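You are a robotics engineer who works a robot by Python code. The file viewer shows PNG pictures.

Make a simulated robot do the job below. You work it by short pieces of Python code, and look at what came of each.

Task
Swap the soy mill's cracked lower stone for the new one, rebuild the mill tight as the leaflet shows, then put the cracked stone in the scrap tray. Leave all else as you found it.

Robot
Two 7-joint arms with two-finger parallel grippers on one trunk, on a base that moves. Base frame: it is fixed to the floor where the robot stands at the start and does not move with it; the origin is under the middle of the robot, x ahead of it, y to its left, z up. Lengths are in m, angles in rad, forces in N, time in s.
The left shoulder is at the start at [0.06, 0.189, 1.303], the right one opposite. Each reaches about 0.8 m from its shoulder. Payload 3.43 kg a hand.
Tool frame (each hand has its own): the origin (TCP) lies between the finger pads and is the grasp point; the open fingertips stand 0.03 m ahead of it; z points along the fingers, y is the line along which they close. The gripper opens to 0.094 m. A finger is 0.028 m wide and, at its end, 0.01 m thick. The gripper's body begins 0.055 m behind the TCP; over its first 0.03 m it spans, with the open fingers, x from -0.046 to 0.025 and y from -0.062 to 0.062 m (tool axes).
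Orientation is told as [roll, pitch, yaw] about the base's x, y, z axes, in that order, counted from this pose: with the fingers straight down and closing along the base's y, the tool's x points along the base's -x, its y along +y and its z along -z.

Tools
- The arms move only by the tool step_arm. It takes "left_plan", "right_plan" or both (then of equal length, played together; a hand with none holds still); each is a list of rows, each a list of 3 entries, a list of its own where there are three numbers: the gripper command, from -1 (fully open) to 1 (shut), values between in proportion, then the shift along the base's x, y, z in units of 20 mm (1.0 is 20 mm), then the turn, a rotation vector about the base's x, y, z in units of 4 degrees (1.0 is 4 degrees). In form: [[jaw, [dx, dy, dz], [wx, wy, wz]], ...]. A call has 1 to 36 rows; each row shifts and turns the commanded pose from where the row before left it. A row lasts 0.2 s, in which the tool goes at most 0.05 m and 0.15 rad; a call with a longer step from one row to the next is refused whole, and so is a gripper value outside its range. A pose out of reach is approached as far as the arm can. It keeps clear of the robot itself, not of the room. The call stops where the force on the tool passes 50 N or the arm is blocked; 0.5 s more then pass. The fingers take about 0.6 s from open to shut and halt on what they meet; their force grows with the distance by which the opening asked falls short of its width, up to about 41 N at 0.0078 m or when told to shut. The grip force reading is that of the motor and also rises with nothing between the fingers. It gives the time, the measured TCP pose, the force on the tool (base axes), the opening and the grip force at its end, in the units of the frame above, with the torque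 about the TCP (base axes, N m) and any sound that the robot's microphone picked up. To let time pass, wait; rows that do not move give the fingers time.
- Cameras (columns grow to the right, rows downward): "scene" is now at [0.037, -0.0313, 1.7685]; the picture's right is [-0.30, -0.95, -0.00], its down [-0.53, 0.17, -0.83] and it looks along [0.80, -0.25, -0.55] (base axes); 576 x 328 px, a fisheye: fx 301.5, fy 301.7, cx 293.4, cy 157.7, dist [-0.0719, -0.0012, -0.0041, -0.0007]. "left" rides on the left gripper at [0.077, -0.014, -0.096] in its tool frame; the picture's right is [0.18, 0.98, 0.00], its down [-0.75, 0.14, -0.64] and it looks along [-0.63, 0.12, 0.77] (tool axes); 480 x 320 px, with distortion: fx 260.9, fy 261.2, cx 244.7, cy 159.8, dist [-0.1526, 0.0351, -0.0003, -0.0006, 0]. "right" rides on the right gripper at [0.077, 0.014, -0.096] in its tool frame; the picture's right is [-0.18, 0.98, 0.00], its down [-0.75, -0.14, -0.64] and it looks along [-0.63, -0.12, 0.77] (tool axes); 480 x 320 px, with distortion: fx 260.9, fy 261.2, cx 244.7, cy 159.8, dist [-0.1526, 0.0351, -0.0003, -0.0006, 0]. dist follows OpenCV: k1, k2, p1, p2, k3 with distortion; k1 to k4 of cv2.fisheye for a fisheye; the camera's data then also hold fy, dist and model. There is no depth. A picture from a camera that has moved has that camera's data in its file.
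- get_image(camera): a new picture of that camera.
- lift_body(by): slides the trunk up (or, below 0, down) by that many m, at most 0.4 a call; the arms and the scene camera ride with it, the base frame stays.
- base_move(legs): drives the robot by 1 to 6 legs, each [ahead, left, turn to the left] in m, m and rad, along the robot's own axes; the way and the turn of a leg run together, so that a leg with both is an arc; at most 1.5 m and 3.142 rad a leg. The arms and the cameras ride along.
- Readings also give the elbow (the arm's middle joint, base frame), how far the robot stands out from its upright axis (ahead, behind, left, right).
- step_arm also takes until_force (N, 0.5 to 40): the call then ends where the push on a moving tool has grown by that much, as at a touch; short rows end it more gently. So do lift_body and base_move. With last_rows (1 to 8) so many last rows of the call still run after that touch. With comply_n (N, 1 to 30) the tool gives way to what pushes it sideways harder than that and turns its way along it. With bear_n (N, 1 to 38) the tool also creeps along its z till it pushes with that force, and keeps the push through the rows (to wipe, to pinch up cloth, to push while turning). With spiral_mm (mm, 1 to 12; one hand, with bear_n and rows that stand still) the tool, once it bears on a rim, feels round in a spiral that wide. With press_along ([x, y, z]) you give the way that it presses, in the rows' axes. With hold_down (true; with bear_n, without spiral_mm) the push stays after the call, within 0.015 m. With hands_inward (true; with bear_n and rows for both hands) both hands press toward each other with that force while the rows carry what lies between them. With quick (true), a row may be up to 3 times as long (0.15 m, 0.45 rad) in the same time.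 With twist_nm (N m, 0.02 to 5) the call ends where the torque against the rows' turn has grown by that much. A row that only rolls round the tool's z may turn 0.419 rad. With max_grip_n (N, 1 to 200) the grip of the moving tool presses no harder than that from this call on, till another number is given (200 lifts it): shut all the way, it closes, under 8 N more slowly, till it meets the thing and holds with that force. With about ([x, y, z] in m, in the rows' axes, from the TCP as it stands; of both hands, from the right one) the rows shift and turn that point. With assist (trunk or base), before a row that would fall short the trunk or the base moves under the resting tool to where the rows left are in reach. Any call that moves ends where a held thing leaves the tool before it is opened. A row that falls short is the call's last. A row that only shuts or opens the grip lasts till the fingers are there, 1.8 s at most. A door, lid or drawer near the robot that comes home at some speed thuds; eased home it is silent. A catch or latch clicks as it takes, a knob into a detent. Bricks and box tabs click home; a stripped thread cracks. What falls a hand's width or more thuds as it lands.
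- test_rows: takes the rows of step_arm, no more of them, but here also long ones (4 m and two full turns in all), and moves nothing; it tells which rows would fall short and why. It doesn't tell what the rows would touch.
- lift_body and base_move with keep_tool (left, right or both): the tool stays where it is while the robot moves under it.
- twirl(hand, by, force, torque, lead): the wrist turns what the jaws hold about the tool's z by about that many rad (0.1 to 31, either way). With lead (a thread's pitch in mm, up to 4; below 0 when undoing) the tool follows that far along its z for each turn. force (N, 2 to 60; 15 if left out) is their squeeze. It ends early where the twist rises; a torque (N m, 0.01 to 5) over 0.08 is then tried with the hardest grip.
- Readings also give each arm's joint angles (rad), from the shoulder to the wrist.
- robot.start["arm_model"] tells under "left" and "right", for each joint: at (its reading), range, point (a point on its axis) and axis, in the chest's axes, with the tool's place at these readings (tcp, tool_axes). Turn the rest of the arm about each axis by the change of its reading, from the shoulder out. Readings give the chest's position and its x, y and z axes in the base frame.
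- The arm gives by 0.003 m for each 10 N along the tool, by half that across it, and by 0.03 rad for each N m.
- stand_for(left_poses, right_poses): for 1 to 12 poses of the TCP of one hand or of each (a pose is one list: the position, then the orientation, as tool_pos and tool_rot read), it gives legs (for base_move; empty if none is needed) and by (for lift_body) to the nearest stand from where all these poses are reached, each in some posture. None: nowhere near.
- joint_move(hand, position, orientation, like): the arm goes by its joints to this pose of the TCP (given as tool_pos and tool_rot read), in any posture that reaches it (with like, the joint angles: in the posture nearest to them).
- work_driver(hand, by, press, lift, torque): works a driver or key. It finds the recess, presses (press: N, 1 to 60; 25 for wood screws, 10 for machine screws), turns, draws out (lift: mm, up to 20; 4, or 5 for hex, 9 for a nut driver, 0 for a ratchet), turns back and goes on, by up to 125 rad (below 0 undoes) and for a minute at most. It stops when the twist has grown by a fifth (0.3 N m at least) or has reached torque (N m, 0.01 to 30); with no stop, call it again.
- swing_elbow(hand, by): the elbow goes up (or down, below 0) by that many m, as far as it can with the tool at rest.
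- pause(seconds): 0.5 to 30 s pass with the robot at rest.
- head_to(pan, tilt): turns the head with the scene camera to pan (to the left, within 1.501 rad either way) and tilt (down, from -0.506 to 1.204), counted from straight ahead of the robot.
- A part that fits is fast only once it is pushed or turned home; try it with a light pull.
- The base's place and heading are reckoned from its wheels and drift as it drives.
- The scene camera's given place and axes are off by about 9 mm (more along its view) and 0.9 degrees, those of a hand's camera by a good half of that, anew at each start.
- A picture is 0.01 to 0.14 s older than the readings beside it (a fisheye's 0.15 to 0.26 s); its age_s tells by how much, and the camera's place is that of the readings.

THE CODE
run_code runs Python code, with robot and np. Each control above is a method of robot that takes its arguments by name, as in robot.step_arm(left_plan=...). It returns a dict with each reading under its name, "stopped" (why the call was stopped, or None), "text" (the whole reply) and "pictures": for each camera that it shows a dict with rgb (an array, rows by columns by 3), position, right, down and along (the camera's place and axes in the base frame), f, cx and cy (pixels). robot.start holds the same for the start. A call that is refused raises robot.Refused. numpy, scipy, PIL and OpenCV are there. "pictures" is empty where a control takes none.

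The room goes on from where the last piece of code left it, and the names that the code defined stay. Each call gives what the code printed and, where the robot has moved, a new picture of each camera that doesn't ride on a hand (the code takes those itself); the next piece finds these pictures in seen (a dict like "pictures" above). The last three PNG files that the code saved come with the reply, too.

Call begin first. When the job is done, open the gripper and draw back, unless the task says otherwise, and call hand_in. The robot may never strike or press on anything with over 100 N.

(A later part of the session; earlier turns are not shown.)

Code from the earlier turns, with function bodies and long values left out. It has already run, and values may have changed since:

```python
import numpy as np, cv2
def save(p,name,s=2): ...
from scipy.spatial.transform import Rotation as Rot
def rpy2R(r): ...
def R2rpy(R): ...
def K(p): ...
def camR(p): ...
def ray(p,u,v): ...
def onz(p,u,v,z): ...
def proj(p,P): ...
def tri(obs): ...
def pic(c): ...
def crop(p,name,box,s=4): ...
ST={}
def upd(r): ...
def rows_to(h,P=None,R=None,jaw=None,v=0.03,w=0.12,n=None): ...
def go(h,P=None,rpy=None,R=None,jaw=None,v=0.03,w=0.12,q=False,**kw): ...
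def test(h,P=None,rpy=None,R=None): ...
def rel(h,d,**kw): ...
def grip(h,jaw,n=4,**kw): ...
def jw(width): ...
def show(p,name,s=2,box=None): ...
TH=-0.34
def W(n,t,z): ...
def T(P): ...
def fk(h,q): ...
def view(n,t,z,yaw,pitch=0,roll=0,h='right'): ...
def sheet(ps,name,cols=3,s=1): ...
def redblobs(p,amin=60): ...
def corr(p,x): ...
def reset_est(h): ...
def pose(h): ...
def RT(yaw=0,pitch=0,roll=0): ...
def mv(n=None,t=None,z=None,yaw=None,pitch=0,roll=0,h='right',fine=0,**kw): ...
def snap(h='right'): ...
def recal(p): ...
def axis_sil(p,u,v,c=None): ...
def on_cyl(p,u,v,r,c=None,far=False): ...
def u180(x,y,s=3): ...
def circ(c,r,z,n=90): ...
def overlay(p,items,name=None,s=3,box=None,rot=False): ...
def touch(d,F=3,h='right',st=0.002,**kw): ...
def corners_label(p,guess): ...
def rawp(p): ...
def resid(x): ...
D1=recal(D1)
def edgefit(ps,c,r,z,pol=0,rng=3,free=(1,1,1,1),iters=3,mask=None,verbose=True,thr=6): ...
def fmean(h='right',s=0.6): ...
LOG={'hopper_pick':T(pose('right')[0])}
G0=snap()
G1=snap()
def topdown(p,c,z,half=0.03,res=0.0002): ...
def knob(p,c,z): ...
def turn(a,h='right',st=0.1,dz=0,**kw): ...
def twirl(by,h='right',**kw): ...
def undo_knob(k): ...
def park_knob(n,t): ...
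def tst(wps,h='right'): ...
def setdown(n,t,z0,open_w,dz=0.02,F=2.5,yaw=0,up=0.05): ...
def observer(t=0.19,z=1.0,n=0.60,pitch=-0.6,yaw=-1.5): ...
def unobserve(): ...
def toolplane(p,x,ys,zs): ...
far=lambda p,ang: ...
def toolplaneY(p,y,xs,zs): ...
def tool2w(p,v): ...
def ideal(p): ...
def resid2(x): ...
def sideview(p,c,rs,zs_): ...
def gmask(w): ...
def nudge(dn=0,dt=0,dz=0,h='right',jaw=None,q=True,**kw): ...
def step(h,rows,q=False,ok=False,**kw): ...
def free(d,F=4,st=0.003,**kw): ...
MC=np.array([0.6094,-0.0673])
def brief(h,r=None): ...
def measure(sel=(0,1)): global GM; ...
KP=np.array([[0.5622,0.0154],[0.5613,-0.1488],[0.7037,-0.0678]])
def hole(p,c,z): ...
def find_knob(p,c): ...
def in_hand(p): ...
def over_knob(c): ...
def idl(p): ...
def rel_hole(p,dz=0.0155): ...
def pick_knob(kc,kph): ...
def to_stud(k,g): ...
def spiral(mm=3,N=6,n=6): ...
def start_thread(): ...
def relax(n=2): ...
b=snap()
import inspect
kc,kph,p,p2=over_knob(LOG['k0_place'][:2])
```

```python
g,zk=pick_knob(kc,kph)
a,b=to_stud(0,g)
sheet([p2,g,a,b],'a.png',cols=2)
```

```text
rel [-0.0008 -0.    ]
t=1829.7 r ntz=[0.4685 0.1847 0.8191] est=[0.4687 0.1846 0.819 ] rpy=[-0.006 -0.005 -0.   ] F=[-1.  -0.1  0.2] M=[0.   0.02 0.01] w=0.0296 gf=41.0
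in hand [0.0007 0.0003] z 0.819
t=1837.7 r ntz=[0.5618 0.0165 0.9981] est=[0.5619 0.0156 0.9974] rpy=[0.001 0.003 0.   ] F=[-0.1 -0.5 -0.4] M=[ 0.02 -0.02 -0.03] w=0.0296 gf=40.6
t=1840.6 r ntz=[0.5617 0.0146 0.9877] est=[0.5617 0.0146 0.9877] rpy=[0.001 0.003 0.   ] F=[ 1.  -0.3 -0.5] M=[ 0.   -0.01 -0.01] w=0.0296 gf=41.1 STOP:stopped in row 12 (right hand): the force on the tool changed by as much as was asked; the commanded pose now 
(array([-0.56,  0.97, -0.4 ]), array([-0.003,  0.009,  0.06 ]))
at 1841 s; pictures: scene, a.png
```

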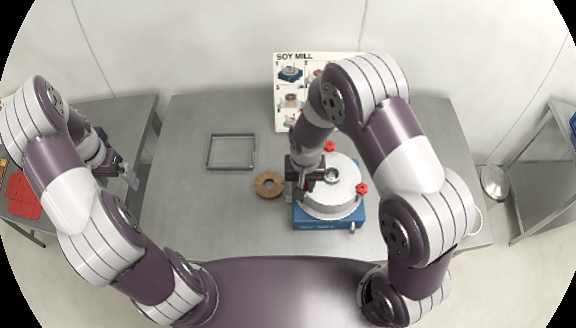

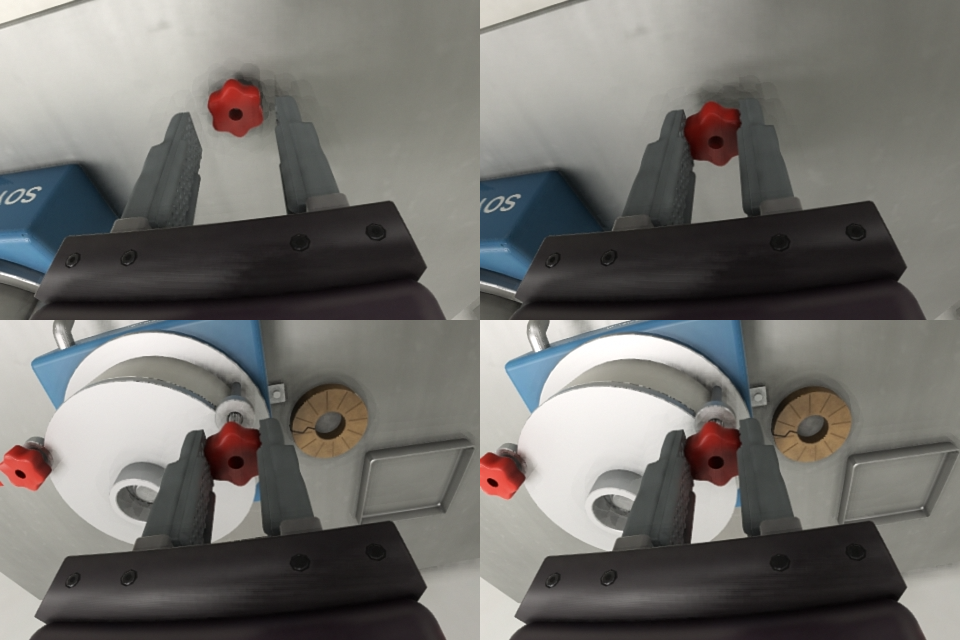

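```python
r=touch([0,0,-0.014],F=6,st=0.0007); print(fmean())
z=T(pose('right')[0])[2]; print(z)
```

```text
t=1845.8 r ntz=[0.5617 0.0152 0.9759] est=[0.5617 0.0152 0.9759] rpy=[0.003 0.005 0.   ] F=[-3.7  0.4 -0.6] M=[0.02 0.04 0.  ] w=0.0296 gf=40.6 STOP:stopped in row 20 (right hand): the force on the tool changed by as much as was asked; the commanded pose now 
(array([-4.43,  0.24, -0.1 ]), array([0.032, 0.001, 0.   ]))
0.9759000000000002
at 1846 s; pictures: scene
```

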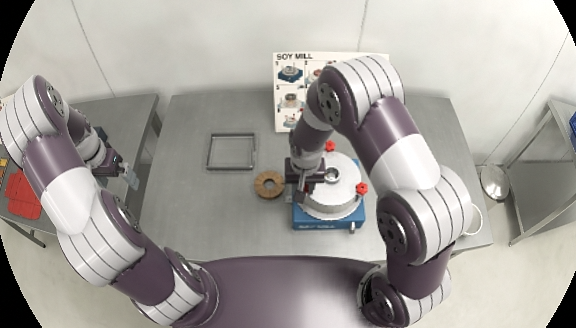

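```python
relax(3); start_thread()
```

```text
(array([-1.19, -0.84, -1.1 ]), array([ 0.013, -0.006,  0.04 ]))
(array([-1.21, -1.07,  2.1 ]), array([ 0.003,  0.022, -0.02 ]))
t=1852.0 r ntz=[0.5618 0.0151 0.9766] est=[0.5616 0.0151 0.976 ] rpy=[ 0.001  0.002 -0.851] F=[-0.8 -0.2  2.8] M=[ 0.04 -0.05  0.01] w=0.0296 gf=41.1
t=1853.3 r ntz=[0.5629 0.0159 0.9751] est=[0.5624 0.0156 0.9754] rpy=[ 0.004  0.004 -1.702] F=[2.5 4.2 1.5] M=[0.02 0.04 0.03] w=0.0296 gf=41.5
t=1854.6 r ntz=[0.5624 0.0158 0.9754] est=[0.5624 0.0157 0.9753] rpy=[ 0.002  0.006 -2.551] F=[ 5.8  4.4 -0.2] M=[0.   0.17 0.01] w=0.0296 gf=41.1
t=1856.1 r ntz=[0.5624 0.0158 0.9754] est=[0.5624 0.0158 0.9754] rpy=[ 0.003  0.003 -2.554] F=[ 3.  -0.7 -0.5] M=[ 0.02  0.02 -0.01] w=0.0296 gf=41.3 STOP:stopped in row 5 (right hand): the force on the tool changed by as much as was asked; the commanded pose now l
(array([ 5.34, -1.61, -0.8 ]), array([0.012, 0.057, 0.03 ]))
at 1857 s; pictures: scene
```

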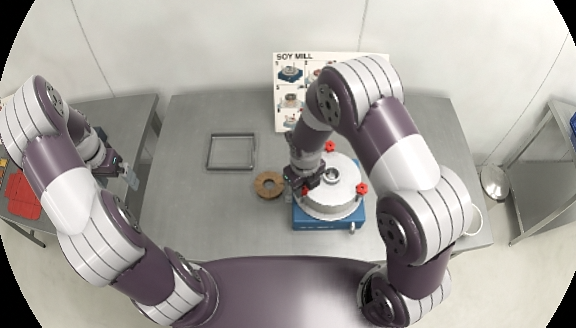

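```python
relax(3)
r=twirl(22,force=15,lead=1.5,torque=0.12)
```

```text
(array([ 2.52,  0.36, -0.1 ]), array([0.028, 0.01 , 0.   ]))
t=1934.2 r ntz=[0.562  0.0147 0.9743] est=[0.562  0.0147 0.9743] rpy=[-0.011 -0.008  1.021] F=[-0.7  0.2  0. ] M=[ 0.04  0.01 -0.02] w=0.0461 gf=0.1 STOP:the twist at the wrist rose to the torque asked for
   | fingers rolled: 16.284
   | strokes: 8
at 1934 s; pictures: scene
```

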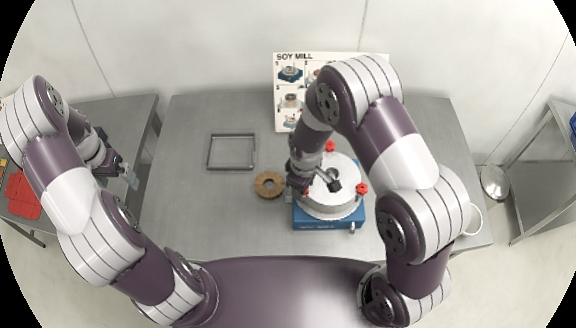

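```python
free([0,0,0.04],F=4)
mv(z=1.03,q=True)
PK=[]
for k in range(3):
    mv(*KP[k],1.03,yaw=0,q=True)
    p=view(KP[k][0],KP[k][1],1.005,0)
    PK.append(p)
    o=knob(p,np.array(KP[k]),0.950)
    print(k,[x for x in o if not (isinstance(x,np.ndarray) and x.ndim==3)])
    mv(z=1.03,q=True)
sheet(PK,'a.png',cols=3)
```

```text
t=1937.5 r ntz=[0.5633 0.0154 1.0138] est=[0.5624 0.0149 1.0141] rpy=[-0.011 -0.008  1.021] F=[-0.1 -0.4  0.5] M=[-0.02  0.02 -0.03] w=0.0461 gf=0.0
0 [array([0.56268789, 0.01473508]), np.float64(-0.031023995287406517), np.float64(0.01773494755379692)]
1 [array([ 0.56151611, -0.14882866]), np.float64(-0.022513237238570006), np.float64(0.017873682725434614)]
2 [array([ 0.70404932, -0.06719319]), np.float64(-0.22720787870651968), np.float64(0.017806595514735478)]
at 1950 s; pictures: scene, a.png
```

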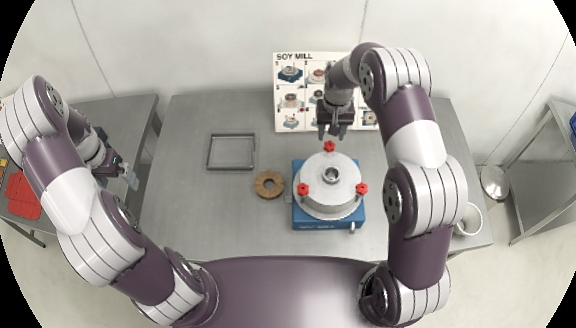

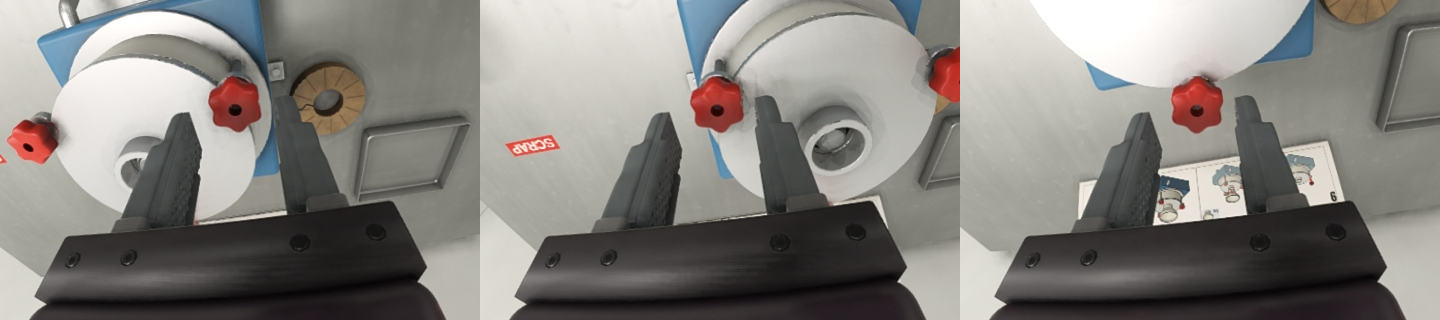

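```python
KC=[];KPH=[]
for k in range(3):
    o=knob(PK[k],np.array(KP[k]),0.950); KC.append(o[0]); KPH.append(o[1])
def knob_grip(k):
    mv(z=1.03,q=True)
    mv(*KC[k],1.03,yaw=KPH[k],q=True,jaw=jw(0.046))
    mv(*KC[k],0.992,yaw=KPH[k],fine=2,q=True)
    free([0,0,0.973-T(pose('right')[0])[2]],F=3,st=0.002,q=True)
    grip('right',1,n=4)
    assert 0.028<ST['right_grip_width']<0.031
    relax(3)
def mz(s=1.5):
    f,m=fmean(s=s); return m[2]
def tighten(k,target=0.28,da=0.02,nmax=14):
    m0=mz(); print('m0',m0)
    y0=Rot.from_matrix(pose('right')[1]); tot=0
    for i in range(nmax):
        r=turn(-da,st=0.02,q=True) if 'q' in inspect.signature(step).parameters else turn(-da,st=0.02)
        m=mz(1.0); tot=(Rot.from_matrix(pose('right')[1])*y0.inv()).as_rotvec()[2]
        print(i,round(tot,3),m, round(ST['right_grip_width'],4))
        if m>=target: break
    return tot
knob_grip(2)
tighten(2)
```

```text
t=1956.5 r ntz=[ 0.703  -0.0677  0.9748] est=[ 0.7034 -0.0671  0.9739] rpy=[-0.     0.004 -0.22 ] F=[ 0.9 -2.2 -0.3] M=[-0.06 -0.    0.02] w=0.0295 gf=41.4
(array([-2.64, -0.93,  0.5 ]), array([-0.018, -0.038, -0.01 ]))
m0 0.02
0 -0.01 0.09 0.0295
1 -0.034 0.08 0.0295
2 -0.059 0.09 0.0295
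3 -0.072 0.17 0.0295
4 -0.098 0.11 0.0295
5 -0.112 0.1 0.0295
6 -0.137 0.08 0.0295
7 -0.157 0.05 0.0295
8 -0.173 0.09 0.0295
9 -0.194 0.09 0.0295
10 -0.216 0.07 0.0295
11 -0.235 0.1 0.0295
12 -0.257 0.04 0.0295
13 -0.274 0.08 0.0295
at 1982 s; pictures: scene
```

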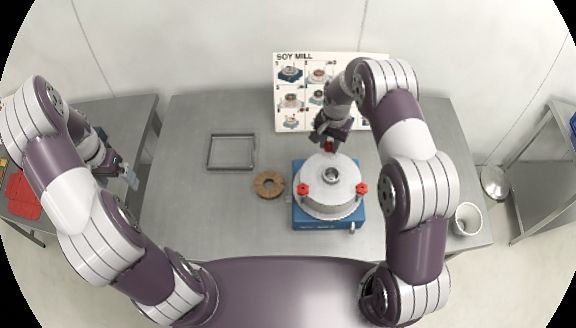

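```python
tighten(2,target=0.24,da=0.06,nmax=12)
```

```text
m0 0.07
0 -0.059 0.09 0.0295
1 -0.116 0.19 0.0295
2 -0.186 0.11 0.0295
3 -0.24 0.11 0.0295
4 -0.299 0.1 0.0295
5 -0.359 0.13 0.0295
6 -0.417 0.17 0.0295
7 -0.486 0.16 0.0295
8 -0.542 0.09 0.0295
9 -0.606 0.12 0.0295
10 -0.663 0.16 0.0295
11 -0.719 0.11 0.0295
at 2006 s; pictures: scene
```

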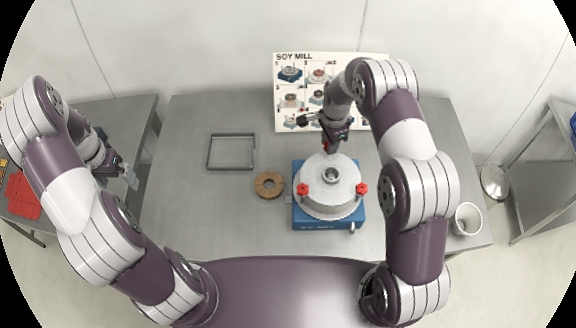

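```python
print(LOG.keys())
def mzz(n=8):
    v=[]
    for i in range(n):
        upd(robot.pause(seconds=0.5)); v.append(T(ST['right_moment'])[2])
    return np.mean(v).round(3),(np.std(v)/np.sqrt(n)).round(3)
print(mzz(), fmean())
for i in range(3):
    turn(-0.1,st=0.025,q=True); print(T(pose('right')[0]).round(4),mzz(),ST['right_grip_width'])
brief('right',{'stopped':None,'short':None,'text':''}) if False else None
p=snap(); save(p,'a.png')
```

```text
dict_keys(['hopper_pick', 'hopper_place', 'k1_place', 'k0_place', 'k2_place', 'lid_pick', 'lid_R', 'lid_place', 'hou_pick', 'hou_place', 'sieve_pick', 'sieve_place', 'up_pick', 'up_place', 'nut_grip', 'nut_place', 'wash_pick', 'wash_place', 'old_pick', 'old_place', 'new_pick', 'wash_pick2', 'nut_pick2', 'up_pick2', 'sieve_pick2', 'hou_pick2', 'lid_pick2'])
(np.float64(0.104), np.float64(0.008)) (array([-0.39, -2.79, -0.4 ]), array([-0.007,  0.019,  0.07 ]))
[ 0.703  -0.0676  0.9747] (np.float64(0.136), np.float64(0.011)) 0.0295
[ 0.703  -0.0676  0.9747] (np.float64(0.126), np.float64(0.01)) 0.0295
[ 0.703  -0.0676  0.9747] (np.float64(0.141), np.float64(0.012)) 0.0295
at 2027 s; pictures: scene, a.png
```

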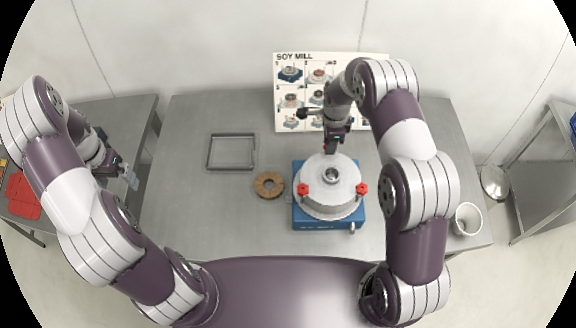

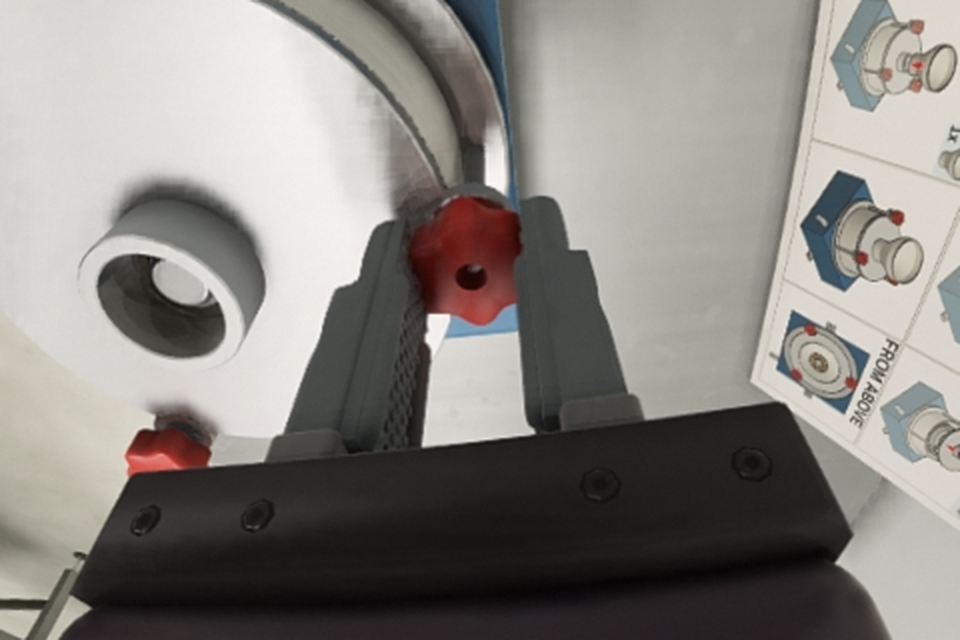

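```python
def yaw_now():
    R=pose('right')[1]; return np.arctan2(-R[1,0],-R[0,0])-TH
for i in range(7):
    r=turn(-0.12,st=0.03,q=True,twist_nm=0.2); m=mzz(6); print(round(yaw_now(),3),T(pose('right')[0]).round(4),m,ST['right_grip_width'],r['stopped'])
    if m[0]>0.22 or r['stopped']: break
```

```text
t=2027.5 r ntz=[ 0.703  -0.0676  0.9747] est=[ 0.703  -0.0676  0.9747] rpy=[ 0.     0.001 -1.539] F=[ 0.3 -0.1  0.5] M=[-0.01 -0.03 -0.27] w=0.0295 gf=40.8 STOP:stopped in row 2 (right hand): the torque grew by the amount asked; the commanded pose is now the measured one
-1.539 [ 0.703  -0.0676  0.9747] (np.float64(-0.065), np.float64(0.017)) 0.0295 stopped in row 2 (right hand): the torque grew by the amount asked; the commanded pose is now the measured one
at 2031 s; pictures: scene
```

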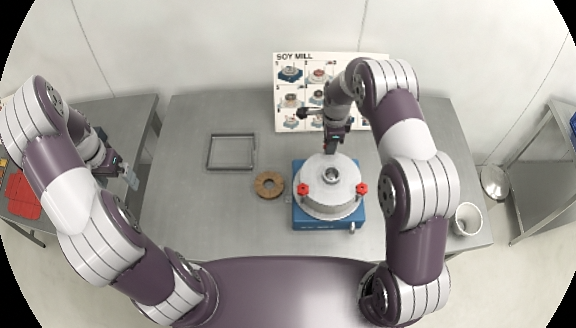

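```python
def mser(n=4):
    v=[T(ST['right_moment'])[2]]
    for i in range(n):
        upd(robot.pause(seconds=0.5)); v.append(T(ST['right_moment'])[2])
    return np.round(v,2)
print(round(yaw_now(),4),mser())
for i in range(6):
    r=turn(-0.012,st=0.004,q=True); m=mser(); print(round(yaw_now(),4),m,ST['right_grip_width'],r['stopped'],[l for l in r['text'].split('\n') if 'ound' in l])
    if np.mean(m)>0.26: break
```

```text
-1.539 [-0.02 -0.06 -0.03 -0.04 -0.07]
-1.53 [0.22 0.16 0.14 0.12 0.14] 0.0295 None []
-1.539 [0.36 0.21 0.17 0.11 0.1 ] 0.0295 None []
-1.55 [0.23 0.31 0.16 0.13 0.07] 0.0295 None []
-1.564 [0.37 0.22 0.19 0.15 0.12] 0.0295 None []
-1.575 [0.26 0.16 0.14 0.12 0.15] 0.0295 None []
-1.585 [0.35 0.19 0.11 0.09 0.11] 0.0295 None []
at 2049 s; pictures: scene
```

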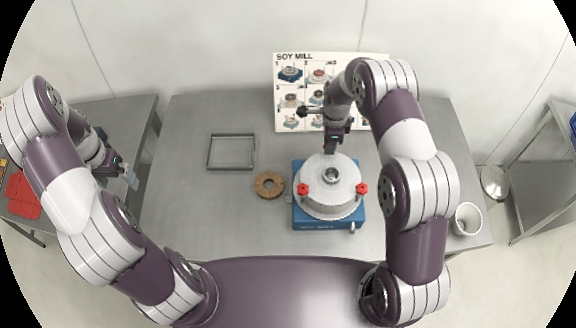

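```python
def trial(X,a=0.05,st=0.0125):
    b=mzz(4)[0]; y=yaw_now()
    r=turn(-a,st=st,q=True,twist_nm=X)
    print('base',b,'X',X,'moved',round(yaw_now()-y,3),'M',T(ST['right_moment'])[2].round(2),'stop' if r['stopped'] else 'no stop',ST['right_grip_width'])
    return r
r=trial(0.4)
print(r['text'][:1500])
```

```text
base 0.103 X 0.4 moved -0.048 M 0.47 no stop 0.0295
time: 2053.0
left_tool_pos: [0.6304, 0.2882, 1.1182]
left_tool_rot: [-0.002, -0.002, -0.338]
left_force: [-0.6, 0.2, -0.1]
left_moment: [0.01, 0.03, -0.01]
left_grip_width: 0.094
left_grip_force: 0.0
left_joint angles: [0.757, 0.23, 0.346, 1.909, 0.003, 0.653, -0.75]
left_elbow: [0.4518, 0.2094, 1.517]
right_tool_pos: [0.6403, -0.2982, 0.9747]
right_tool_rot: [0.0, 0.0, -1.973]
right_force: [-0.4, 0.1, -0.2]
right_moment: [0.0, -0.03, 0.47]
right_grip_width: 0.0295
right_grip_force: 41.1
right_joint angles: [-0.145, 0.815, 0.415, 1.279, 0.002, 0.63, 1.772]
right_elbow: [0.455, -0.26, 1.3756]
right joints allow a turn about the tool's z of: [1.222, -4.712]
trunk travel left (down, up): [-0.821, 0.169]
robot x, y, heading: [0.191, -0.0069, -0.347]
stands out: [0.571, 0.264, 0.488, 0.262]
chest position: [0.1924, -0.0075, 1.2486]
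chest axes: [[0.9405, -0.3399, -0.0017], [0.3399, 0.9405, -0.0009], [0.0019, 0.0002, 1.0]]
head pan, tilt: [0.0, 1.0]
stops so far: 4, the hardest at 64 N
at 2053 s; pictures: scene
```

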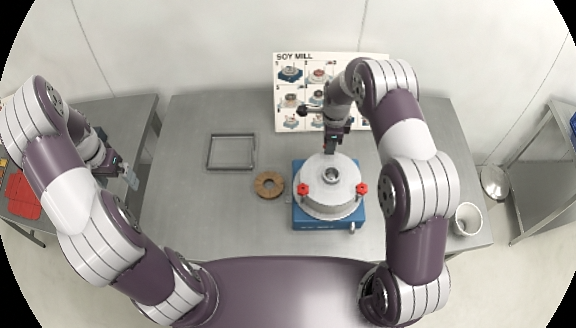

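```python
def knob_release():
    upd(robot.pause(seconds=2))
    grip('right',jw(0.046),n=3,q=True)
    free([0,0,0.04],F=4,q=True)
knob_release()
knob_grip(0)
def tighten2(target=0.40,nmax=18,a=0.1):
    y=yaw_now(); hist=[]
    for i in range(nmax):
        r=turn(-a,st=0.0125,q=True,twist_nm=0.6)
        m=T(ST['right_moment'])[2]; hist.append(m)
        print(round(yaw_now()-y,3),round(m,2),ST['right_grip_width'],'stop' if r['stopped'] else '',[l for l in r['text'].split('\n') if 'sound' in l or 'heard' in l])
        if r['stopped'] or (len(hist)>1 and min(hist[-2:])>=target): break
tighten2(nmax=8)
```

```text
t=2068.6 r ntz=[0.5627 0.0157 0.9755] est=[0.5631 0.0155 0.9741] rpy=[-0.003 -0.002 -0.037] F=[-0.6 -2.6  2.3] M=[ 0.    0.02 -0.01] w=0.0293 gf=41.1
(array([-0.73, -0.04, -0.7 ]), array([-0.019, -0.007, -0.01 ]))
-0.089 0.16 0.0292  []
-0.186 0.17 0.0292  []
-0.288 0.18 0.0293  []
-0.39 0.2 0.0293  []
-0.486 0.23 0.0293  []
-0.592 0.27 0.0293  []
-0.687 0.32 0.0293  []
-0.79 0.29 0.0293  []
at 2085 s; pictures: scene
```

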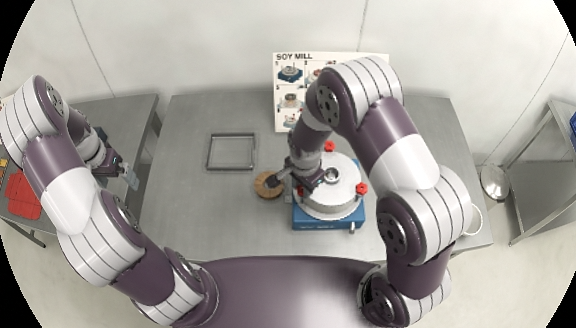

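```python
tighten2(target=0.41,nmax=6)
knob_release()
knob_grip(1)
tighten2(target=0.41,nmax=14)
```

```text
-0.097 0.32 0.0293  []
-0.199 0.32 0.0293  []
-0.297 0.31 0.0293  []
-0.4 0.33 0.0293  []
-0.496 0.41 0.0293  []
-0.597 0.43 0.0293  []
t=2111.5 r ntz=[ 0.5613 -0.1485  0.9732] est=[ 0.5612 -0.1489  0.973 ] rpy=[ 0.005  0.002 -0.022] F=[0.4 5.1 0.1] M=[ 0.1  -0.02  0.  ] w=0.0294 gf=41.3
(array([0.27, 1.05, 0.2 ]), array([ 0.06 , -0.021,  0.01 ]))
-0.096 0.2 0.0294  []
-0.192 0.17 0.0294  []
-0.295 0.2 0.0294  []
-0.39 0.18 0.0294  []
-0.497 0.25 0.0294  []
-0.597 0.26 0.0294  []
-0.697 0.27 0.0294  []
-0.795 0.29 0.0294  []
-0.894 0.33 0.0294  []
-0.99 0.32 0.0294  []
-1.093 0.31 0.0294  []
-1.192 0.33 0.0294  []
-1.294 0.34 0.0294  []
-1.389 0.43 0.0294  []
at 2140 s; pictures: scene
```

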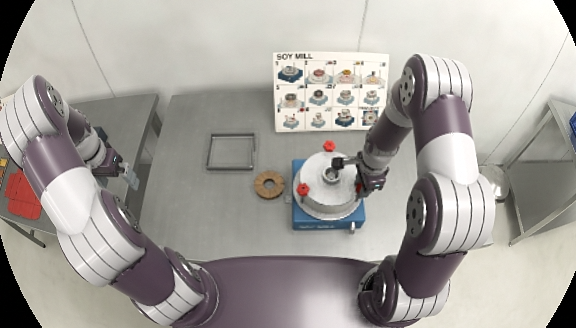

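```python
knob_release()
mv(z=1.03,q=True)
mv(0.60,-0.16,1.03,yaw=1.0,pitch=-0.2,q=True,w=0.14,jaw=-1)
S1=view(0.60,-0.22,1.0,1.4,-0.6)
sheet([D1,S1],'a.png',cols=2,s=1.6)
mv(0.60,-0.19,1.04,yaw=1.0,pitch=-0.2,q=True)
mv(0.56,-0.25,1.05,yaw=0,pitch=0,q=True,w=0.14)
save(robot.start['pictures']['scene'],'b.png')
```

```text
at 2157 s; pictures: scene, a.png, b.png
```

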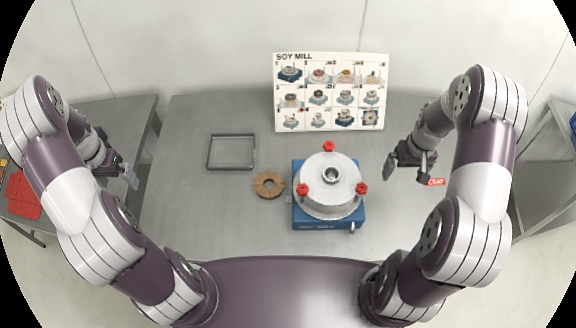

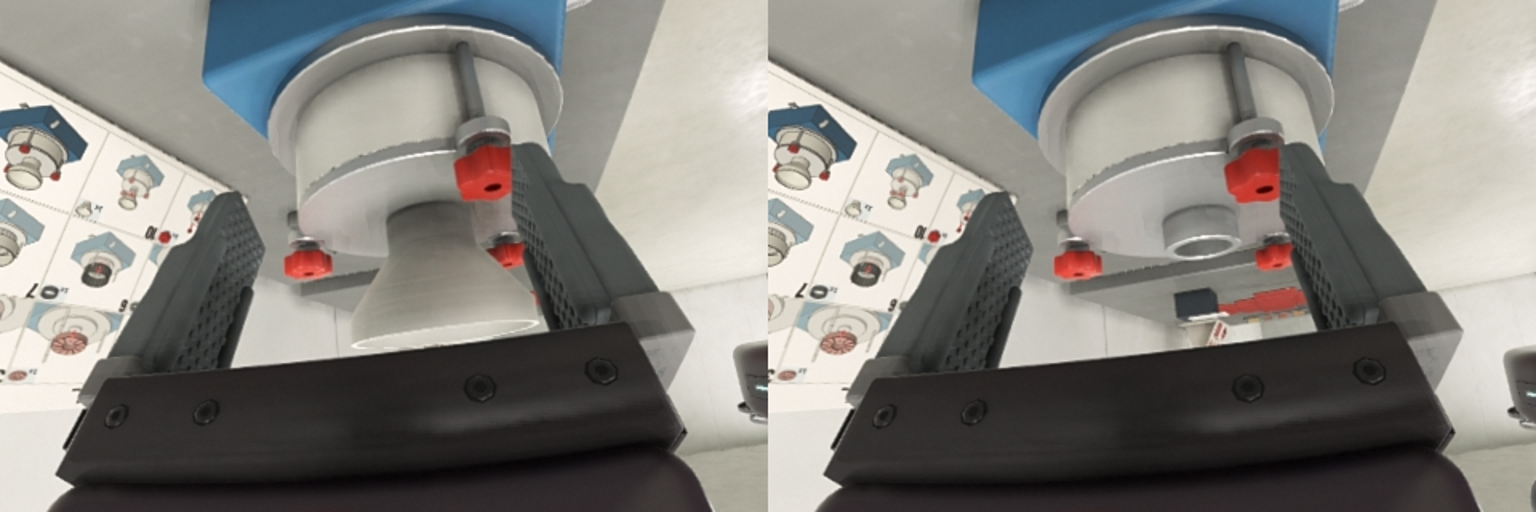

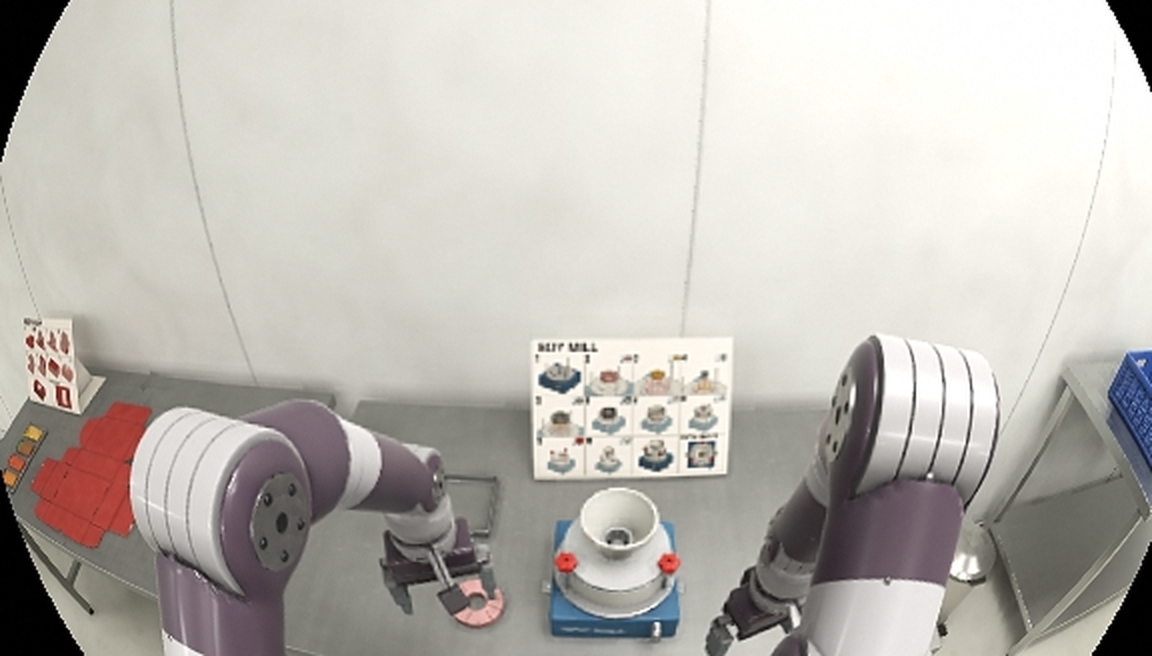

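```python
print(LOG['hopper_pick'],LOG['hopper_place'])
mv(0.52,-0.45,1.03,yaw=0,q=True,jaw=jw(0.022))
mv(0.50,-0.52,0.97,yaw=0,q=True)
H0=view(0.48,-0.585,0.95,0)
H1=view(0.4747,-0.6105,0.915,0)
sheet([H0,H1,G0,G1],'a.png',cols=2,s=1.5)
```

```text
[ 0.6084826  -0.12436518  1.0312965 ] [ 0.47465069 -0.61045587  0.8771    ]
at 2164 s; pictures: scene, a.png
```

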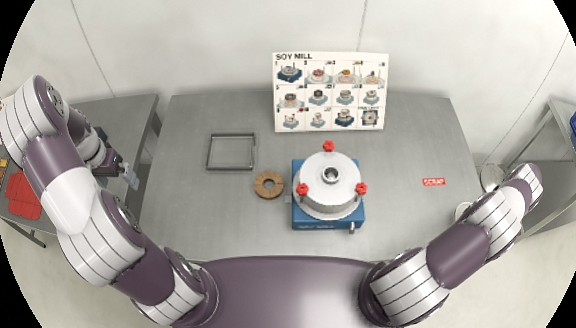

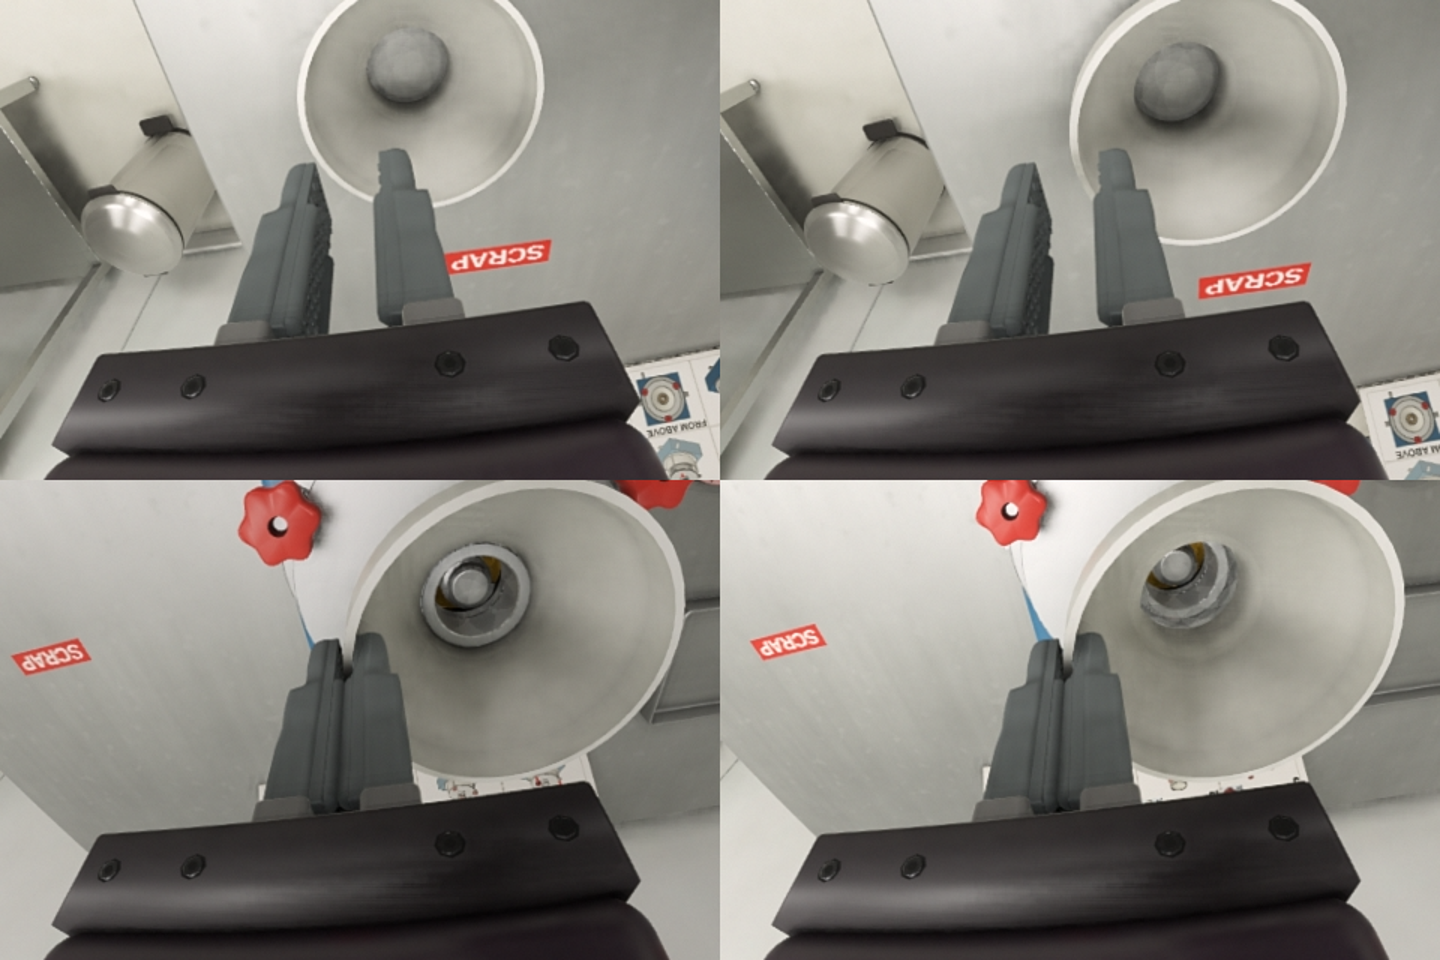

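```python
GM=gmask(0.022)
x=edgefit([H0,H1],(0.475,-0.553),0.0595,0.862,pol=-1,rng=4,free=(1,1,0,0))
x2=edgefit([H0,H1],x[:2],0.0595,0.862,pol=-1,rng=3,free=(1,1,1,1))
x3=edgefit([H0,H1],x[:2],0.0565,0.862,pol=1,rng=2,free=(1,1,1,1))
overlay(H1,[circ(x[:2],0.0595,0.862)],'a.png',s=2)
GM=gmask(0.003)
y0=edgefit([G0],MC,0.0595,1.016,pol=-1,rng=4,free=(1,1,0,1))
print(T(G0['tcp']) if 'tcp' in G0 else G0.keys())
```

```text
fit c,r,z [ 0.4743 -0.5524  0.0595  0.862 ] n 148 med 0.88
fit c,r,z [ 0.4778 -0.551   0.0617  0.8554] n 150 med 0.24
fit c,r,z [ 0.4777 -0.551   0.0582  0.8555] n 163 med 0.25
fit c,r,z [ 0.6091 -0.0662  0.0595  1.0153] n 73 med 0.23
dict_keys(['position', 'right', 'down', 'along', 'f', 'cx', 'cy', 'fy', 'dist', 'model', 'age_s', 'rgb', 'tp', 'tR', 'raw', 'h'])
at 2164 s; pictures: a.png
```

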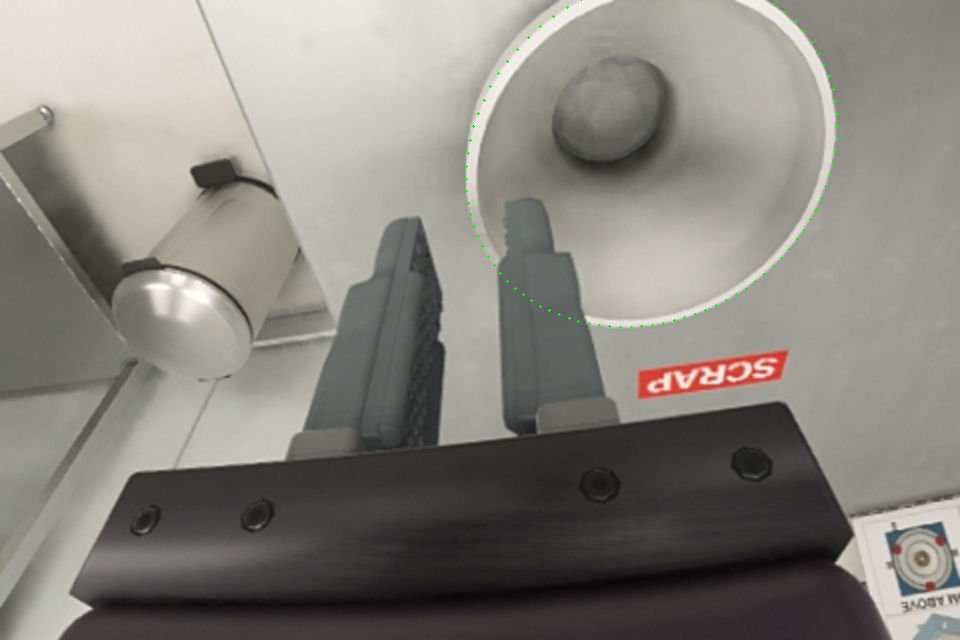

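```python
mv(0.4750,-0.6100,0.905,yaw=0,fine=2)
free([0,0,0.877-T(pose('right')[0])[2]],F=2,st=0.002)
H2=snap()
def rel_rim(p,c0,z0,w):
    global GM
    GM=gmask(w)
    x=edgefit([p],c0,0.0595,z0,pol=-1,rng=5,free=(1,1,0,1),verbose=False)
    x=edgefit([p],x[:2],0.0595,x[3],pol=-1,rng=2,free=(1,1,0,1))
    tp=T(p['tp']); print('rel to tcp',(np.r_[x[:2],x[3]]-tp).round(4)); return np.r_[x[:2],x[3]]-tp
r0=rel_rim(G0,MC,1.016,0.003)
r2=rel_rim(H2,(0.475,-0.5525),0.862,0.022)
sheet([G0,H2],'a.png',cols=2,s=1.5)
```

```text
t=2165.5 r ntz=[ 0.4761 -0.609   0.9033] est=[ 0.4754 -0.6096  0.9044] rpy=[0.006 0.001 0.004] F=[-0.6 -0.6 -0.4] M=[-0.01 -0.01 -0.01] w=0.0218 gf=0.0
t=2168.6 r ntz=[ 0.4753 -0.608   0.8754] est=[ 0.4754 -0.6091  0.8764] rpy=[0.005 0.001 0.004] F=[-0.7  0.4  0.9] M=[-0.02 -0.02 -0.01] w=0.0218 gf=0.1
fit c,r,z [ 0.6091 -0.0662  0.0595  1.0153] n 73 med 0.23
rel to tcp [ 0.0006  0.0581 -0.016 ]
fit c,r,z [ 0.4751 -0.5525  0.0595  0.8617] n 77 med 0.22
rel to tcp [-0.0003  0.0566 -0.0148]
at 2169 s; pictures: scene, a.png
```

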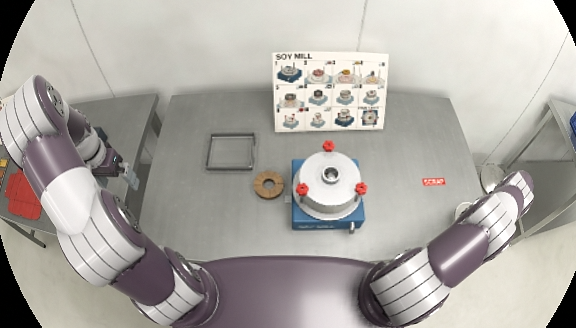

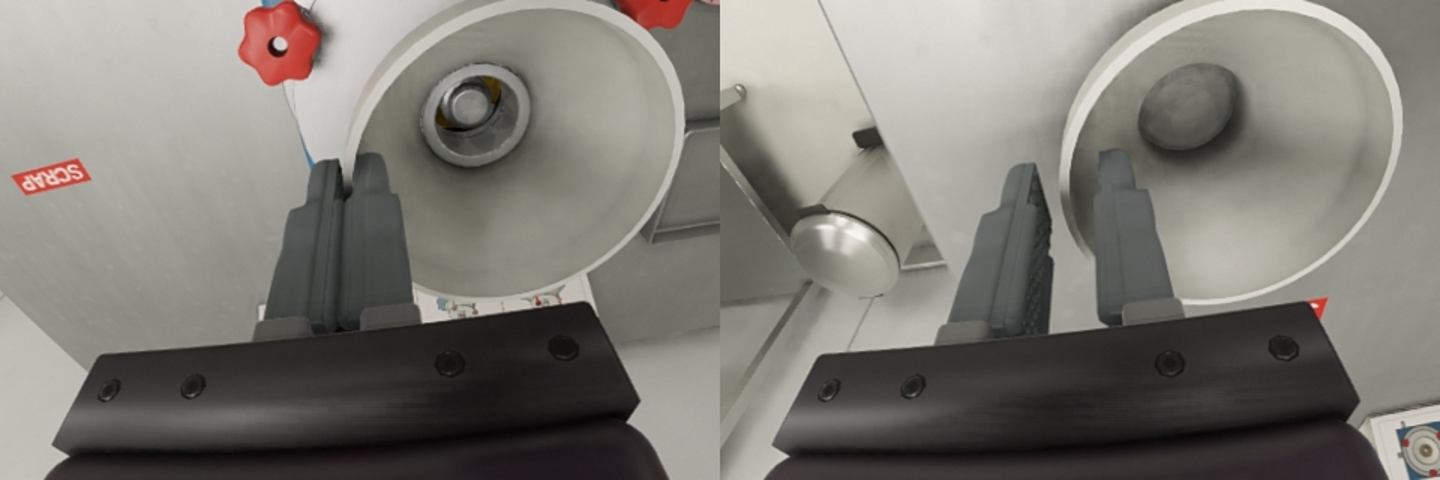

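```python
nudge(dn=-0.0005,dt=-0.0012,dz=0.001)
grip('right',jw(0.010),n=3,q=True)
grip('right',1,n=5)
free([0,0,0.03],F=6,st=0.003)
print(fmean())
H3=snap(); r3=rel_rim(H3,(0.475,-0.5525),0.892,0.003)
r1=rel_rim(G1,MC,T(G1['tp'])[2]-0.016,0.003)
sheet([G1,H3],'a.png',cols=2,s=1.5)
```

```text
t=2171.5 r ntz=[ 0.4754 -0.6097  0.8772] est=[ 0.475  -0.6098  0.8773] rpy=[0.006 0.003 0.004] F=[-0.6 -0.5  0.4] M=[-0.06 -0.03 -0.02] w=0.0043 gf=41.0
t=2173.9 r ntz=[ 0.4749 -0.6099  0.9064] est=[ 0.475  -0.6098  0.907 ] rpy=[0.006 0.003 0.004] F=[-1.5 -0.1 -0.3] M=[-0.07  0.03  0.02] w=0.0043 gf=40.7
(array([ 0.07, -0.19,  0.1 ]), array([-0.022,  0.003, -0.02 ]))
fit c,r,z [ 0.475  -0.5524  0.0595  0.8909] n 76 med 0.12
rel to tcp [-0.      0.0575 -0.0161]
fit c,r,z [ 0.6093 -0.0661  0.0595  1.0491] n 64 med 0.22
rel to tcp [ 0.0006  0.0582 -0.0167]
at 2174 s; pictures: scene, a.png
```

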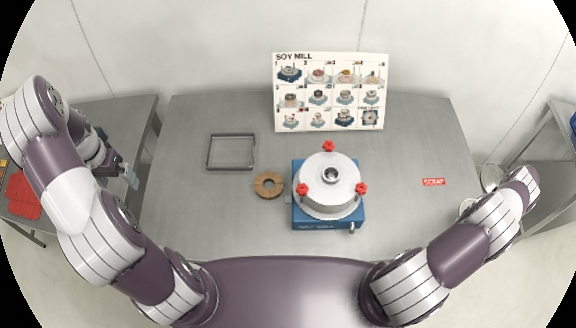

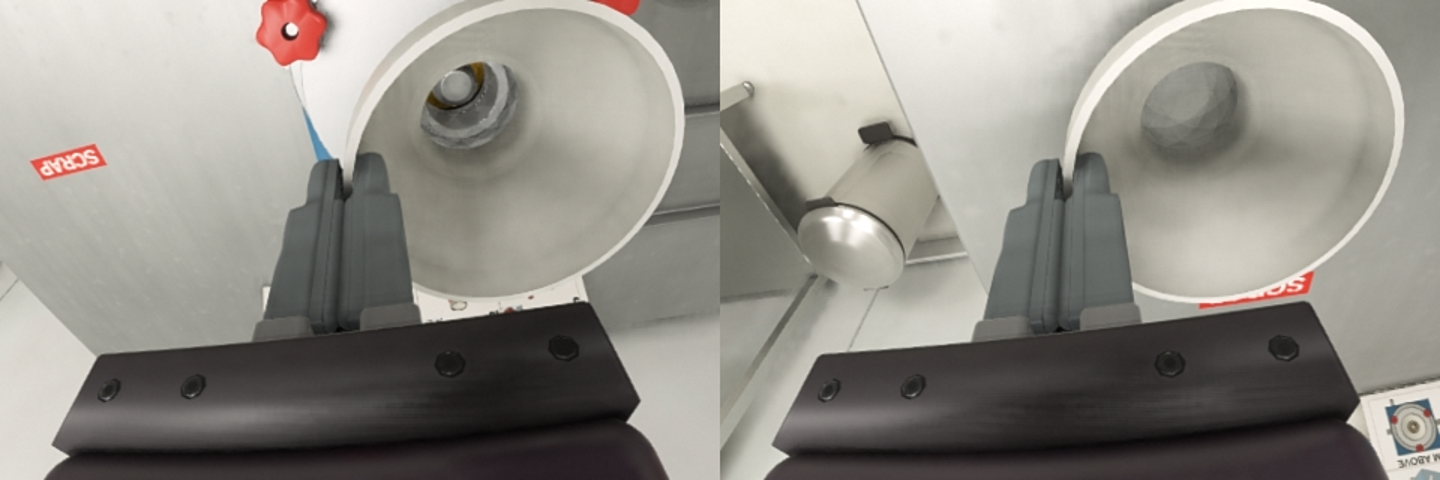

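```python
mv(z=0.95,q=True)
mv(0.50,-0.48,1.0,q=True)
mv(0.55,-0.35,1.09,q=True)
mv(0.6090,-0.1240,1.09,yaw=0,q=True)
mv(0.6090,-0.1240,1.066,yaw=0,fine=3,v=0.012)
H4=snap(); r4=rel_rim(H4,MC,1.05,0.003)
print(T(G1['tp']),T(H4['tp']))
sheet([G1,H4],'a.png',cols=2,s=2)
```

```text
t=2183.9 r ntz=[ 0.6099 -0.1255  1.0656] est=[ 0.6093 -0.1245  1.0659] rpy=[0.004 0.003 0.002] F=[ 0.4  0.4 -0.8] M=[-0.03  0.01 -0.02] w=0.0043 gf=41.1
fit c,r,z [ 0.61   -0.0676  0.0595  1.0494] n 64 med 0.21
rel to tcp [ 0.0007  0.0569 -0.0165]
[ 0.60870415 -0.12433621  1.06584273] [ 0.60930286 -0.12452577  1.06586   ]
at 2184 s; pictures: scene, a.png
```

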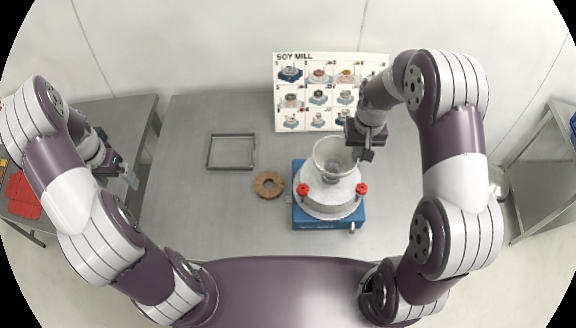

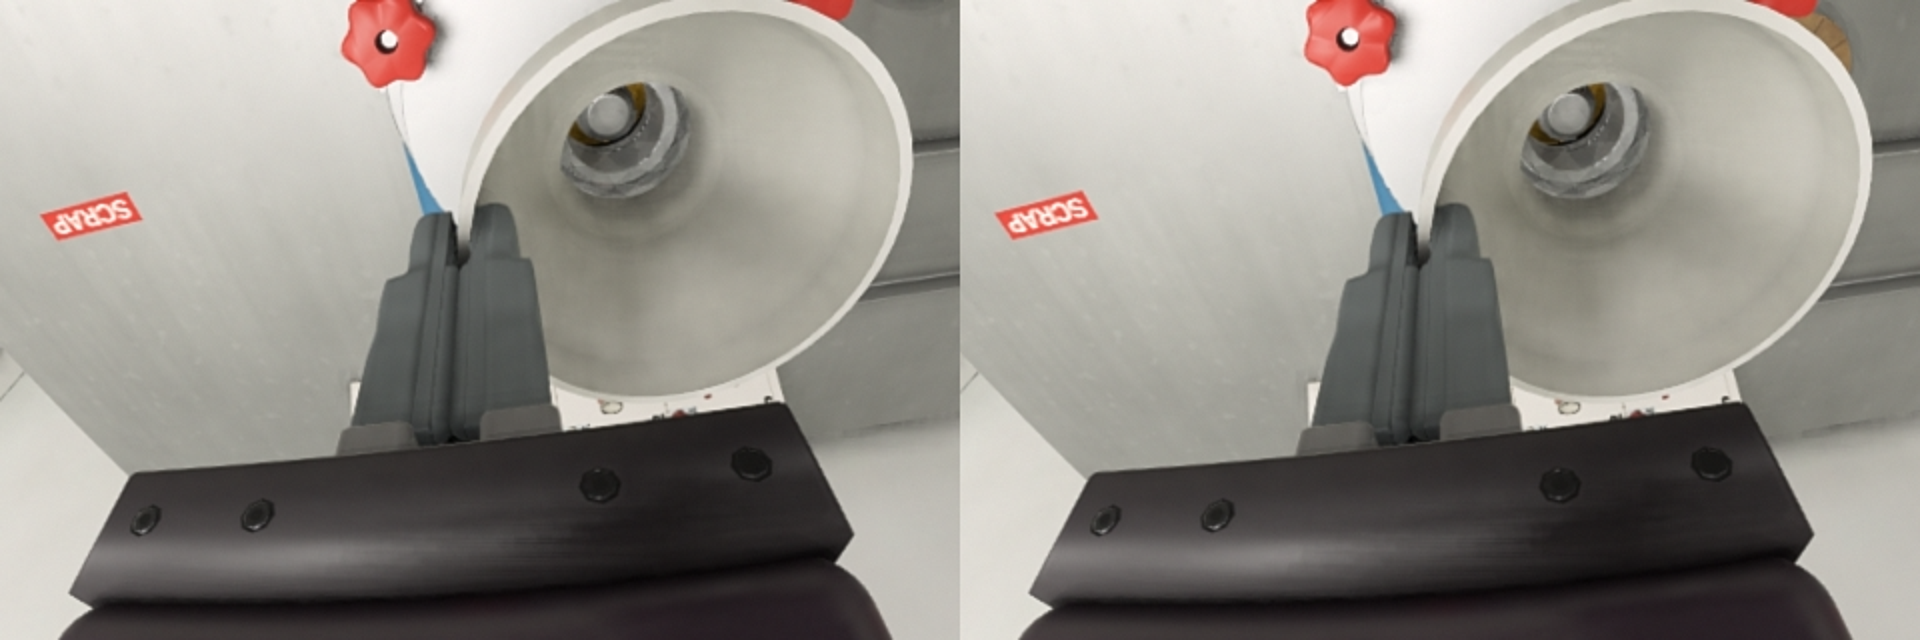

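```python
nudge(dn=-0.0004,dt=0.0005)
r=touch([0,0,-0.040],F=2.5,st=0.0015); print(fmean())
H5=snap(); r5=rel_rim(H5,MC,T(H5['tp'])[2]-0.016,0.003)
sheet([G0,H5],'a.png',cols=2,s=2)
```

```text
t=2189.8 r ntz=[ 0.6094 -0.1259  1.0307] est=[ 0.6094 -0.1259  1.0307] rpy=[0.004 0.003 0.002] F=[ 0.3 -0.1 -0.4] M=[-0.05  0.01 -0.04] w=0.0043 gf=41.2 STOP:stopped in row 25 (right hand): the force on the tool changed by as much as was asked; the commanded pose now 
(array([-0.58,  0.75, -0.6 ]), array([-0.048,  0.015,  0.03 ]))
fit c,r,z [ 0.6092 -0.0676  0.0595  1.0145] n 71 med 0.21
rel to tcp [-0.0002  0.0583 -0.0162]
at 2190 s; pictures: scene, a.png
```

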